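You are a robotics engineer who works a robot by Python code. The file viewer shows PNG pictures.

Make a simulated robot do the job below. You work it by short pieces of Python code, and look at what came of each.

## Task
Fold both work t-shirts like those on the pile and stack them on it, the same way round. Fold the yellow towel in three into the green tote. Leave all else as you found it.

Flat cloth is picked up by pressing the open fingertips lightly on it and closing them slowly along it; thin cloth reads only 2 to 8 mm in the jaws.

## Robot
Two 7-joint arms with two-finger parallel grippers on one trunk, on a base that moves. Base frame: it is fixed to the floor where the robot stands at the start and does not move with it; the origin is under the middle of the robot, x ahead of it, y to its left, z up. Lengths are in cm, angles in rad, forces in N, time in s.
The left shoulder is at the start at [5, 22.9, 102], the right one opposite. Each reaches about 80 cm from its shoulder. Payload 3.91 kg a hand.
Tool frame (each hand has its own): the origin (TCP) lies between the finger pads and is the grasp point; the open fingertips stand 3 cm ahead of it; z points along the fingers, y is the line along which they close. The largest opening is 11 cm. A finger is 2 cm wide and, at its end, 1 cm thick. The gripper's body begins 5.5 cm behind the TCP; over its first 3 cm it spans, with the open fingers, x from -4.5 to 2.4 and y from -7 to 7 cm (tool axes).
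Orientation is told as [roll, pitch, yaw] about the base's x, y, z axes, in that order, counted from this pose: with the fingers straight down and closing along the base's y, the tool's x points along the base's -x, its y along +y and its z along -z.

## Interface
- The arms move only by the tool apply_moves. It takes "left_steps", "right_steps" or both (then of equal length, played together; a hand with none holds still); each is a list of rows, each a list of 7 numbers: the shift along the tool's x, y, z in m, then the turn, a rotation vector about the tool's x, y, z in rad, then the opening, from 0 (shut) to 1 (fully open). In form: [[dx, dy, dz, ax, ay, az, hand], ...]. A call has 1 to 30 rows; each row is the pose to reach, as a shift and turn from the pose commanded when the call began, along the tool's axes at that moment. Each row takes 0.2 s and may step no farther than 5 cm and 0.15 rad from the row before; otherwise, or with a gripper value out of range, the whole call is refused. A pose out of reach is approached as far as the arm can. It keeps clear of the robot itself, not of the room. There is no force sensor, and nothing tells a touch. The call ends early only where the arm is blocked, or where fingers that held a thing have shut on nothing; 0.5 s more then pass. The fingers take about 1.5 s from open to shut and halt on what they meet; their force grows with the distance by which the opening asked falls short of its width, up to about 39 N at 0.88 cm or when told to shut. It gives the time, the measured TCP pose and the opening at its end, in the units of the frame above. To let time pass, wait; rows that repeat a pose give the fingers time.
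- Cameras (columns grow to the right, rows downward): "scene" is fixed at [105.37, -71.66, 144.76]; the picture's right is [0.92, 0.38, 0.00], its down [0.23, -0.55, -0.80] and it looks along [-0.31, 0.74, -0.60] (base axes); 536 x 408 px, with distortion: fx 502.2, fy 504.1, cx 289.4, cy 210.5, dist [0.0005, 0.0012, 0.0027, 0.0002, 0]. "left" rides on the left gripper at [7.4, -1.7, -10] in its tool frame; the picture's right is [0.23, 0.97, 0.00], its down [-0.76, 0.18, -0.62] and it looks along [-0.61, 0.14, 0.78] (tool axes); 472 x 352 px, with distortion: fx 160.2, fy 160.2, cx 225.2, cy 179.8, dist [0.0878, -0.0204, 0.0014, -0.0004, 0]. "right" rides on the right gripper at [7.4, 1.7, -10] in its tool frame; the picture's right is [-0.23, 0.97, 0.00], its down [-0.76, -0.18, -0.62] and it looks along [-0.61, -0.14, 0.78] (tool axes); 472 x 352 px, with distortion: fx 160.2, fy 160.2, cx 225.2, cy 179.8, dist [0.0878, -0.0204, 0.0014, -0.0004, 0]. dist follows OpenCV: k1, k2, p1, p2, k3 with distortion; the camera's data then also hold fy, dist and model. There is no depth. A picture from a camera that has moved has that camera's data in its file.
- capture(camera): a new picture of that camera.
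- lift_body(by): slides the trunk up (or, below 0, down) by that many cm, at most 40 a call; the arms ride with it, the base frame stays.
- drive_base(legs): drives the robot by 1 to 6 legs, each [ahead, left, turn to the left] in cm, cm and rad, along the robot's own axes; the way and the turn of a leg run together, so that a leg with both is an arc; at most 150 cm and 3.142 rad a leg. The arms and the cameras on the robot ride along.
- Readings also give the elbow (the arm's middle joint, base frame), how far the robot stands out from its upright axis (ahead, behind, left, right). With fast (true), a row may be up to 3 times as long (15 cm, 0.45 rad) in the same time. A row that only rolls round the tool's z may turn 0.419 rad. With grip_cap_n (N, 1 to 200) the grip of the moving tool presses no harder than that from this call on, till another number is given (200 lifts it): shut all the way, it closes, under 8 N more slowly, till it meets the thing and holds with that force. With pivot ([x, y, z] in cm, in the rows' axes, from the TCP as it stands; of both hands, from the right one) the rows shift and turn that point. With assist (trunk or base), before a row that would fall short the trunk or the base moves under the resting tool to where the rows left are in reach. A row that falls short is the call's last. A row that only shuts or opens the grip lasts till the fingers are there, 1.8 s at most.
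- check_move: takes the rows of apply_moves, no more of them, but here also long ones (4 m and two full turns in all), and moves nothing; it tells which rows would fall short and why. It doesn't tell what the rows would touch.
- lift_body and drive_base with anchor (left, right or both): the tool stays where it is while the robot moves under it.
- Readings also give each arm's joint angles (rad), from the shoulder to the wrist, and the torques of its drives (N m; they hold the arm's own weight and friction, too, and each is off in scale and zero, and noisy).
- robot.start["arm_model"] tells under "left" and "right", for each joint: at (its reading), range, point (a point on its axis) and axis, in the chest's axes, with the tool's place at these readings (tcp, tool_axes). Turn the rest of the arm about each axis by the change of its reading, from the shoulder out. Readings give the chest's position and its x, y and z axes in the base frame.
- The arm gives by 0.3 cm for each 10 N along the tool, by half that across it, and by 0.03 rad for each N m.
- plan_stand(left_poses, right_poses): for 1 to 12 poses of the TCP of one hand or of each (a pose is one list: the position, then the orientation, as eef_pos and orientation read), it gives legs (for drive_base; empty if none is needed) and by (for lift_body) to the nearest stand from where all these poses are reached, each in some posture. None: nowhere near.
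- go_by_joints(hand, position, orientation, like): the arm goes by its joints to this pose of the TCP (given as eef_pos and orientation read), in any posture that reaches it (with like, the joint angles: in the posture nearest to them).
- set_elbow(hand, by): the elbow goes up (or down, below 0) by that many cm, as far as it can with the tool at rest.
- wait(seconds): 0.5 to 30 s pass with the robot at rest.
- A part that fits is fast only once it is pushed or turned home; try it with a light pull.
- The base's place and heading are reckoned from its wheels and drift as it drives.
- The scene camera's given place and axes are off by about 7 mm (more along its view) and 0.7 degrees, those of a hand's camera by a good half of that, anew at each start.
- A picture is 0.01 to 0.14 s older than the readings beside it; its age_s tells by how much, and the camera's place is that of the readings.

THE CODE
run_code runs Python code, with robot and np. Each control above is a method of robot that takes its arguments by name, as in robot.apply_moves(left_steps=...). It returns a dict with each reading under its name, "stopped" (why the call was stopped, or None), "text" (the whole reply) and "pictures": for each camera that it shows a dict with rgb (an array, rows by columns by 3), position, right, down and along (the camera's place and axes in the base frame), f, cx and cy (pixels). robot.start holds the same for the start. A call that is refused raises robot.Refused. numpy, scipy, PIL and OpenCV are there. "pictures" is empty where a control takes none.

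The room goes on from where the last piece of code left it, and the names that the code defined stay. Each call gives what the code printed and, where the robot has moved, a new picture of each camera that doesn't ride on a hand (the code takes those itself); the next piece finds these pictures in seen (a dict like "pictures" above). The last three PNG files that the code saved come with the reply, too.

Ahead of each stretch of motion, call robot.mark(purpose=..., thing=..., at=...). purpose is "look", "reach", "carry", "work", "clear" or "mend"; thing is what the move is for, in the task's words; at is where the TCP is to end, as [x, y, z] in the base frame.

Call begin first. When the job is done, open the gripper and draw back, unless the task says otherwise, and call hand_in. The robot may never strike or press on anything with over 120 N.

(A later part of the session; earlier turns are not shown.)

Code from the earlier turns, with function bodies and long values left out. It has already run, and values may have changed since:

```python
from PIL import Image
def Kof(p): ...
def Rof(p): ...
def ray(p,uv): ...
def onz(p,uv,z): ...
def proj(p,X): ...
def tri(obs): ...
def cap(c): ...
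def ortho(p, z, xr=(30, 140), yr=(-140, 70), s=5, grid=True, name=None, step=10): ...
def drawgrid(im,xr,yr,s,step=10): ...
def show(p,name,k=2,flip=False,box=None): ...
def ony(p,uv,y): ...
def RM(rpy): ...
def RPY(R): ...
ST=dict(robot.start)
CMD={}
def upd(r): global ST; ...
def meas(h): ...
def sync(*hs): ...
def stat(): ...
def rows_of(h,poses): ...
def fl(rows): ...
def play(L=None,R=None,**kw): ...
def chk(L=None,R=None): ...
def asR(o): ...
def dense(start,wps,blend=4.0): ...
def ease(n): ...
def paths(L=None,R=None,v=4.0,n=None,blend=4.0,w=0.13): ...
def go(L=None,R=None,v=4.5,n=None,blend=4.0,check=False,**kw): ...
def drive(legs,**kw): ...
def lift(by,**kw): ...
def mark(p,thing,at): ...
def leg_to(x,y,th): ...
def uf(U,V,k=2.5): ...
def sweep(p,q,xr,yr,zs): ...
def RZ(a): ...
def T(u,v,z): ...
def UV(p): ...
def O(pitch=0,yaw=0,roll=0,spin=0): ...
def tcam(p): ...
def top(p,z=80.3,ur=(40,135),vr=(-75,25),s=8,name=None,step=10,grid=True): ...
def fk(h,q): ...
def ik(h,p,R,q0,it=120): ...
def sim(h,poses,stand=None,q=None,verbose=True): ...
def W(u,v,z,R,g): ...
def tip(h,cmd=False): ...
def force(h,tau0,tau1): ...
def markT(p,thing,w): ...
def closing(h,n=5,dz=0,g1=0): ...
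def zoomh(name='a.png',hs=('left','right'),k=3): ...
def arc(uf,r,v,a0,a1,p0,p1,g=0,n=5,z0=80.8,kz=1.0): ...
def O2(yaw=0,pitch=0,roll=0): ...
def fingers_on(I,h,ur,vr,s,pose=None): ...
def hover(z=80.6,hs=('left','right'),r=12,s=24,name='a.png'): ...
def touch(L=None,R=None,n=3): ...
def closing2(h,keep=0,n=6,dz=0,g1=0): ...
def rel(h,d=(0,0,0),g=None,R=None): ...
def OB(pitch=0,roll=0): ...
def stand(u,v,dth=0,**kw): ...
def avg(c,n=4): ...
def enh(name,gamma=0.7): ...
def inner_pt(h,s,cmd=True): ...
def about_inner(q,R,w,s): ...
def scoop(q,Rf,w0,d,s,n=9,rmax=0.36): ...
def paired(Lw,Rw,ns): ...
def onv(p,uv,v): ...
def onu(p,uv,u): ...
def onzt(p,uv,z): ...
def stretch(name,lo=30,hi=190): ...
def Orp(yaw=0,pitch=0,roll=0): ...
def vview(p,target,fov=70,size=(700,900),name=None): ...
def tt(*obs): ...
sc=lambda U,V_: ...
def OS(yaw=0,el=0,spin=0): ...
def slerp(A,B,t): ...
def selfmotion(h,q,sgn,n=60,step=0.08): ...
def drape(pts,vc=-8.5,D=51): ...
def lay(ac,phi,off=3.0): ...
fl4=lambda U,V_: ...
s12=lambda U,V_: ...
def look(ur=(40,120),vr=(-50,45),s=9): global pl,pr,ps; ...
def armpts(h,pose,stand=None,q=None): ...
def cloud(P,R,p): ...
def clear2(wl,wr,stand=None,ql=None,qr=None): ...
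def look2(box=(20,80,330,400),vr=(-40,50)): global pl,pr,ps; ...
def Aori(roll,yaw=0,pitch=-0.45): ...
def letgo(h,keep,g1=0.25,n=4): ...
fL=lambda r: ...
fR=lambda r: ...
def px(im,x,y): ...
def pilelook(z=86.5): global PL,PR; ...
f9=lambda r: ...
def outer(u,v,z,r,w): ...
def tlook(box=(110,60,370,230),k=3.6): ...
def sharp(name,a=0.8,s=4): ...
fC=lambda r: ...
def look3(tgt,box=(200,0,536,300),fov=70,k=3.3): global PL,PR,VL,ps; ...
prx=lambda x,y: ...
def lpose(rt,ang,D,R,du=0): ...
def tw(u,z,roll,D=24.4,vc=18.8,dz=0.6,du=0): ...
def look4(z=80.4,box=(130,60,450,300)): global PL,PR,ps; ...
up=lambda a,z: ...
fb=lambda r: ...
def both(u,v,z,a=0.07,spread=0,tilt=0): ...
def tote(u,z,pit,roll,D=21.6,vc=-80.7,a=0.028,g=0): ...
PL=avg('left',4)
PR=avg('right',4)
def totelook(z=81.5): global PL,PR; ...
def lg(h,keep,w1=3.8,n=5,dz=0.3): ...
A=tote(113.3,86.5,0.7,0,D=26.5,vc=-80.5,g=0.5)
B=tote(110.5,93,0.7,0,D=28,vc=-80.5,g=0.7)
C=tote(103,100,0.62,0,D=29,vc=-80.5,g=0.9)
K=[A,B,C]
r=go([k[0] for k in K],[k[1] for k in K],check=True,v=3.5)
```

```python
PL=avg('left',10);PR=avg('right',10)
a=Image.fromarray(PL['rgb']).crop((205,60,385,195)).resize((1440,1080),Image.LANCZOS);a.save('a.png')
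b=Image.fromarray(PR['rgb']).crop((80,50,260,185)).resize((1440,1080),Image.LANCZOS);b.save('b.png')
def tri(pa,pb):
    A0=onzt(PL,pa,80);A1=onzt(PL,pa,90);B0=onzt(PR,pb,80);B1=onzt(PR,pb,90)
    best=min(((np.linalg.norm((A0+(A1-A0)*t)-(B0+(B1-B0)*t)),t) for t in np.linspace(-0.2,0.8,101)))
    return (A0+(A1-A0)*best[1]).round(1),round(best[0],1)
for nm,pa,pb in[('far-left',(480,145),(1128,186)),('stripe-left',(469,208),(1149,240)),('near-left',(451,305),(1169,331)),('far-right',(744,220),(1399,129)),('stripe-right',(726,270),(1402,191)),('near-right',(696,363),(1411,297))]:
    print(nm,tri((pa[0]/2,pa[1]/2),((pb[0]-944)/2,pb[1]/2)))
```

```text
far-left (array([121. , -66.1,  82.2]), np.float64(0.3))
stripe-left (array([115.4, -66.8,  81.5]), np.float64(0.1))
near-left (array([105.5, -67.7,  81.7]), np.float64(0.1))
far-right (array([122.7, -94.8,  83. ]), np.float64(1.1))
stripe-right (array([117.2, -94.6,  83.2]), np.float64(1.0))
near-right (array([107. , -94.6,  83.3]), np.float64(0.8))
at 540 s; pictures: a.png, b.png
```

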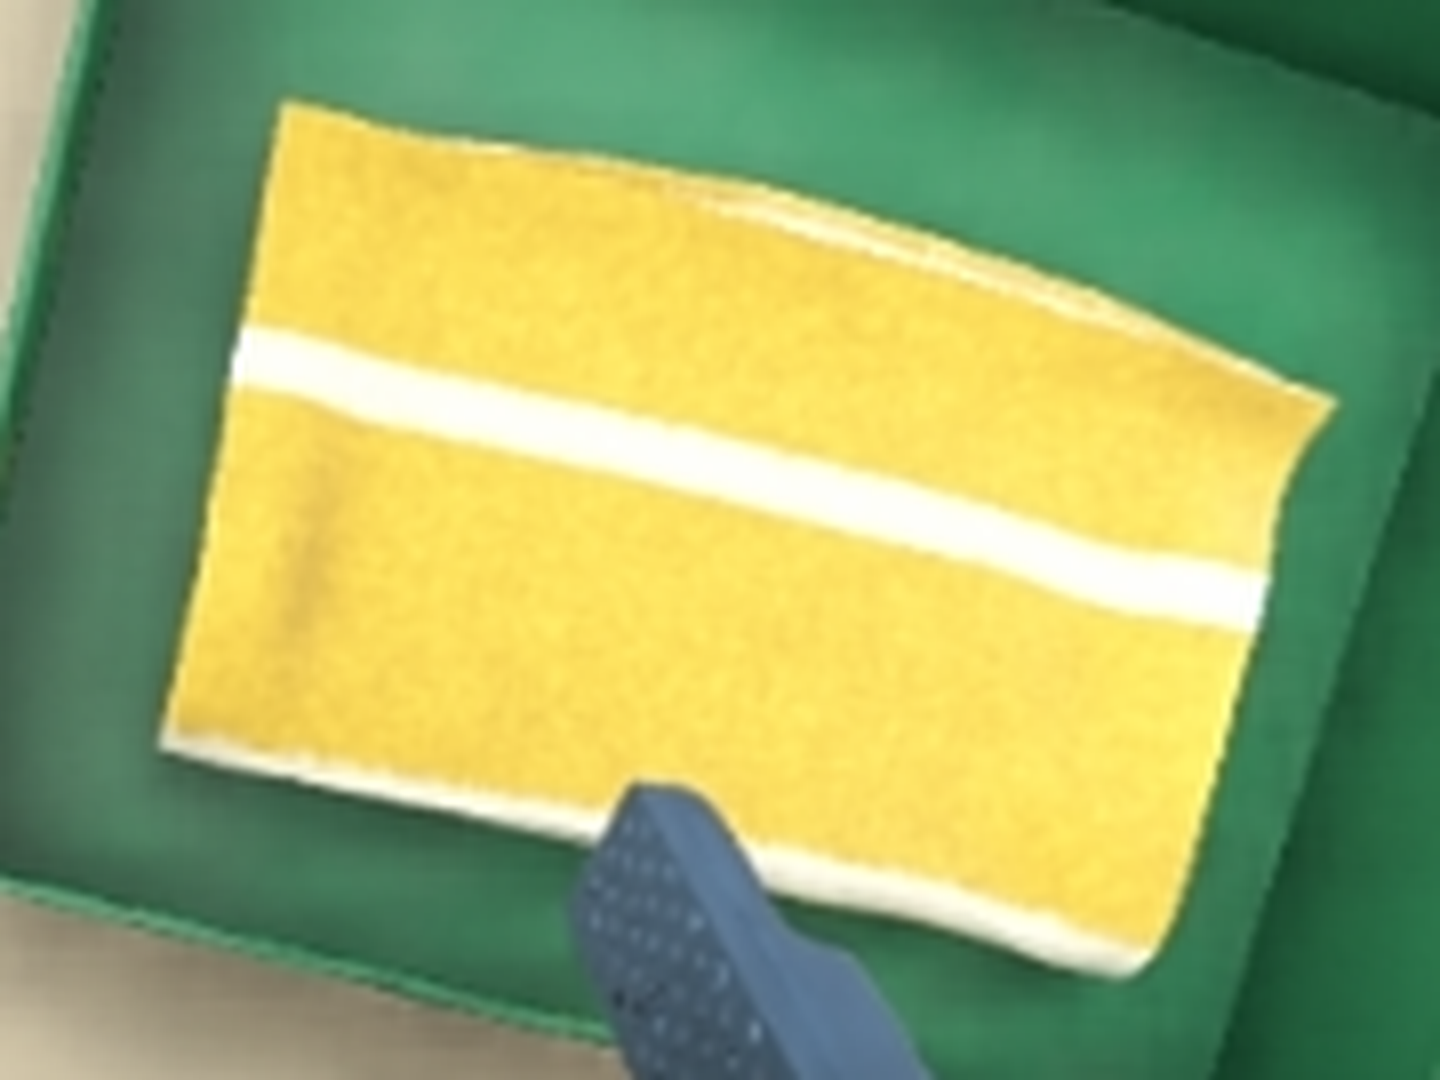

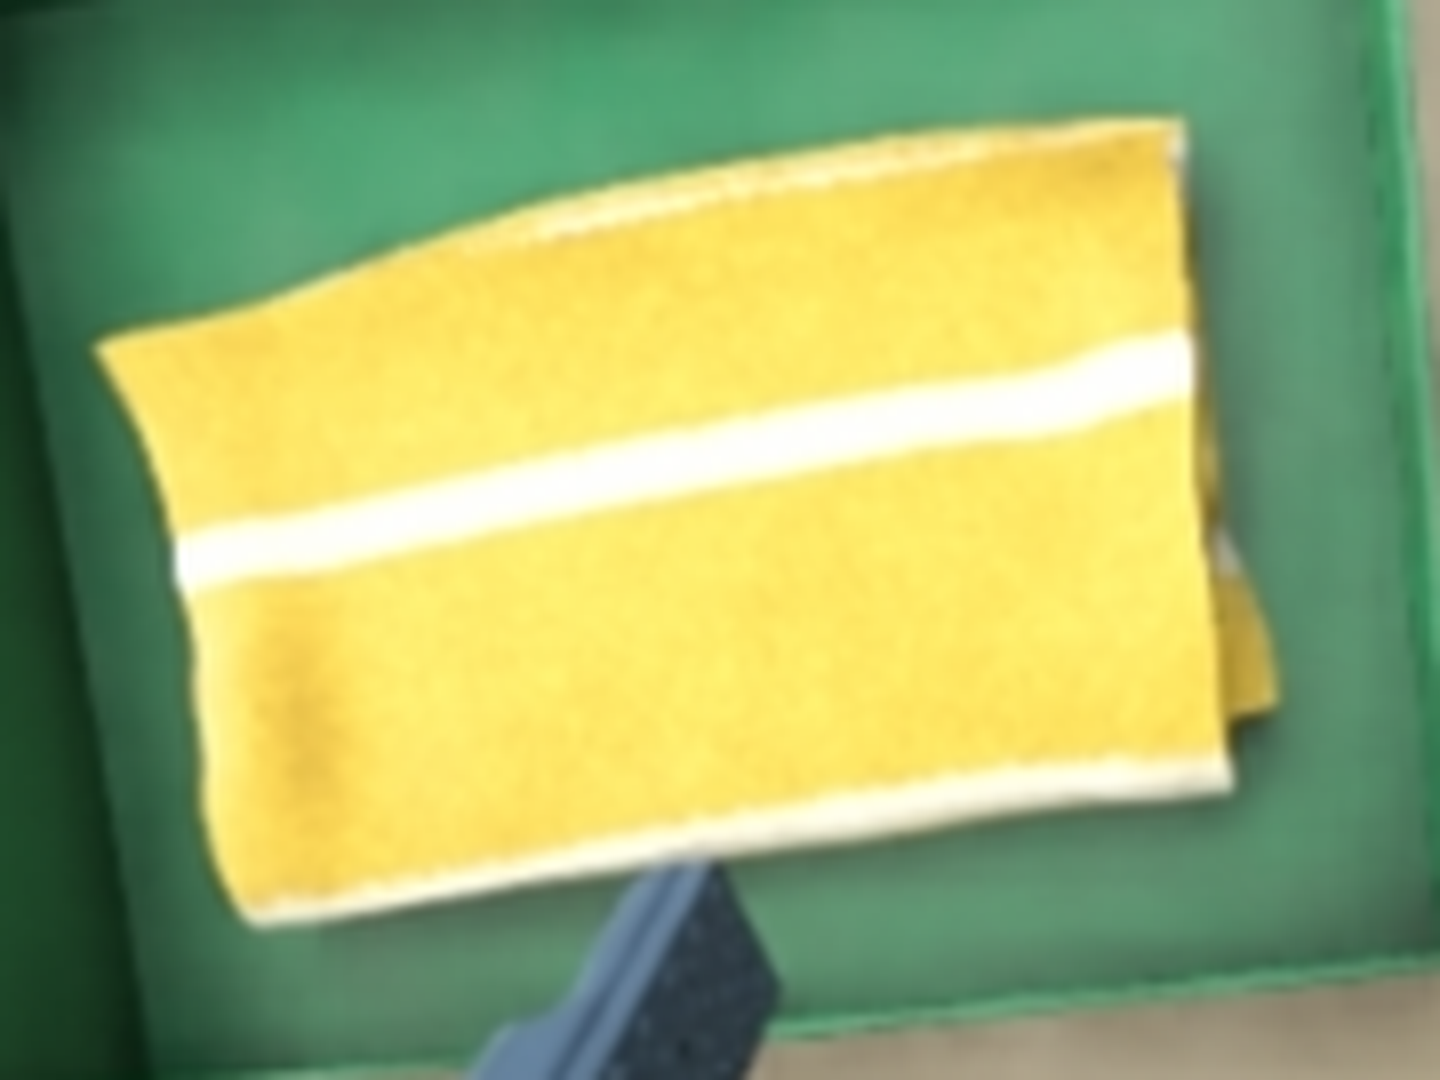

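```python
C=tote(79,104,0.4,0,D=36,vc=-81,a=0,g=1.0)
r=go([C[0]],[C[1]],check=True)
clear2(*C)
if 'every row' in r['text']:
    markT('clear','yellow towel',C[1])
    go([C[0]],[C[1]]);stat()
PL=avg('left',6);PR=avg('right',6)
Image.fromarray(np.hstack([PL['rgb'],PR['rgb']])).resize((1888,704),Image.LANCZOS).save('c.png')
Image.fromarray(np.hstack([top(PL,87,(55,135),(-110,-55),11,step=5),top(PR,87,(55,135),(-110,-55),11,step=5)])).save('a.png')
```

```text
every row is in reach
err 0.0 0.0 clear 20.0 Lq [ 2.36  0.84 -1.92  2.17  1.75 -1.41 -1.81] Lelb [ 58.6 -36.  125.1] Rq [ 1.92  0.93 -1.44  2.19 -1.53  1.64  1.19] Relb [  61.3 -127.4  117.1]
left [72.49, -69.15, 106.89] [0.0, 0.405, 3.135] w 10.75 elb [55.49, -40.51, 125.11] q [2.363, 0.841, -1.922, 2.182, 1.742, -1.41, -1.796]
right [69.63, -105.06, 106.61] [0.003, 0.401, 3.136] w 10.89 elb [51.01, -131.9, 116.99] q [1.918, 0.934, -1.428, 2.194, -1.531, 1.648, 1.19]
t 541.5 base [30.97, -83.76, -0.084] chest [31.06, -83.52, 109.88] stopped None
at 541 s; pictures: scene, c.png, a.png
```

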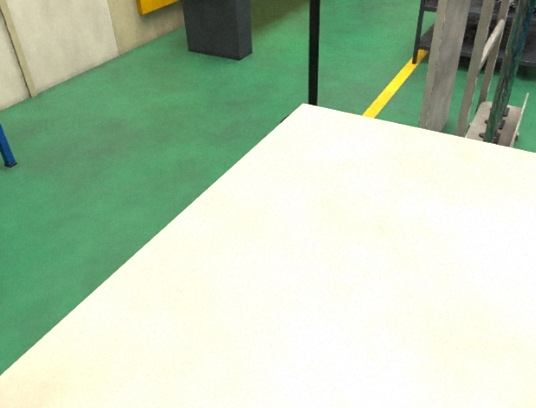

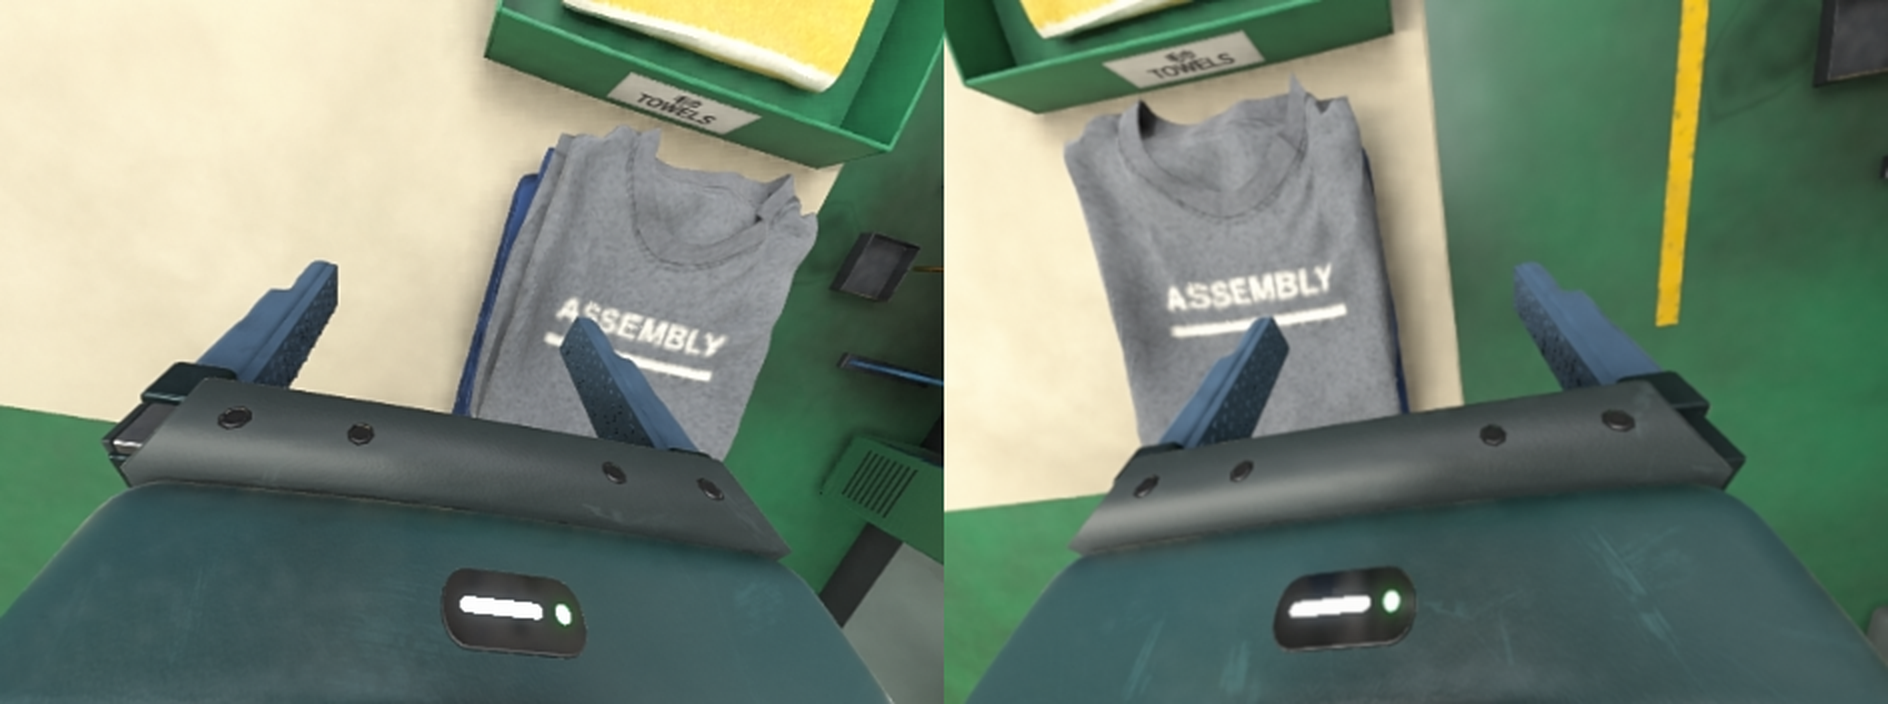

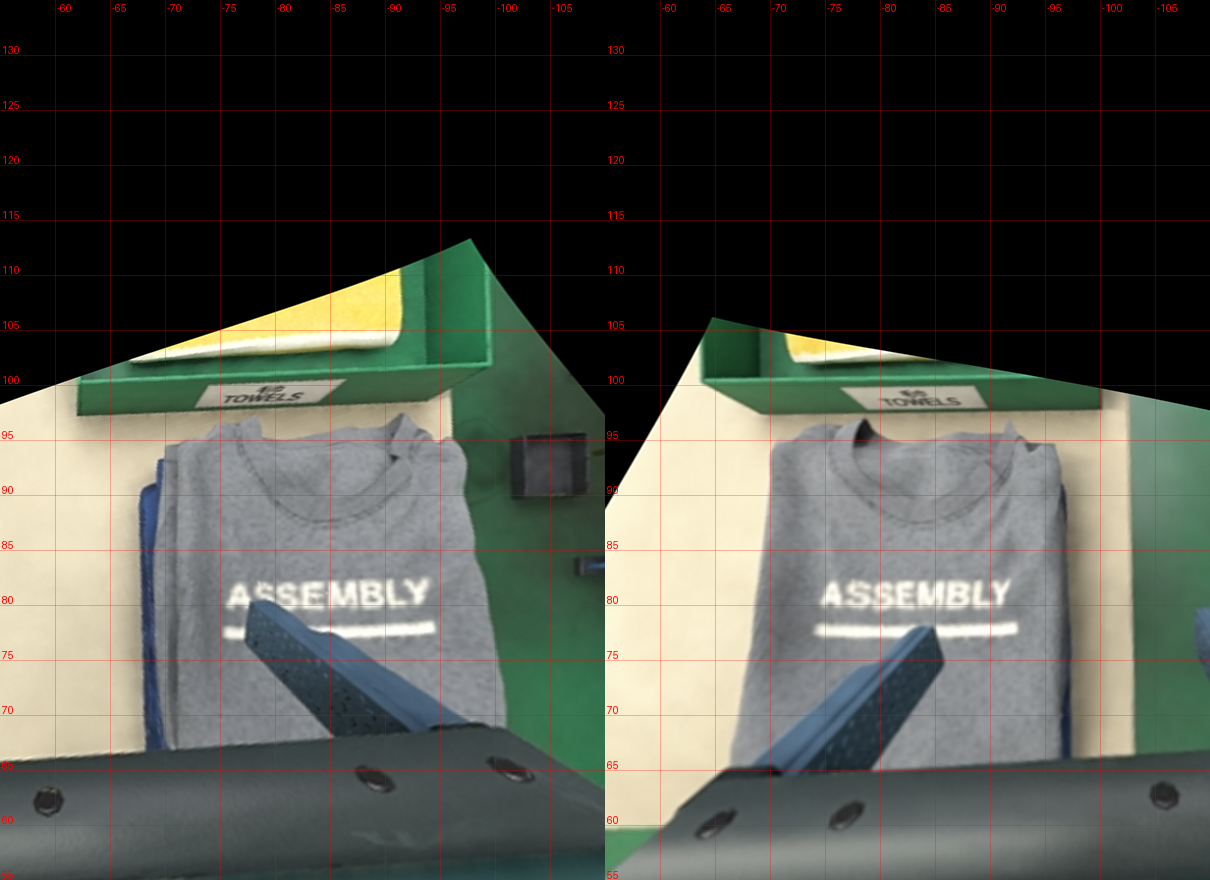

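Request:
hand_in()

```text
Handed in.
```

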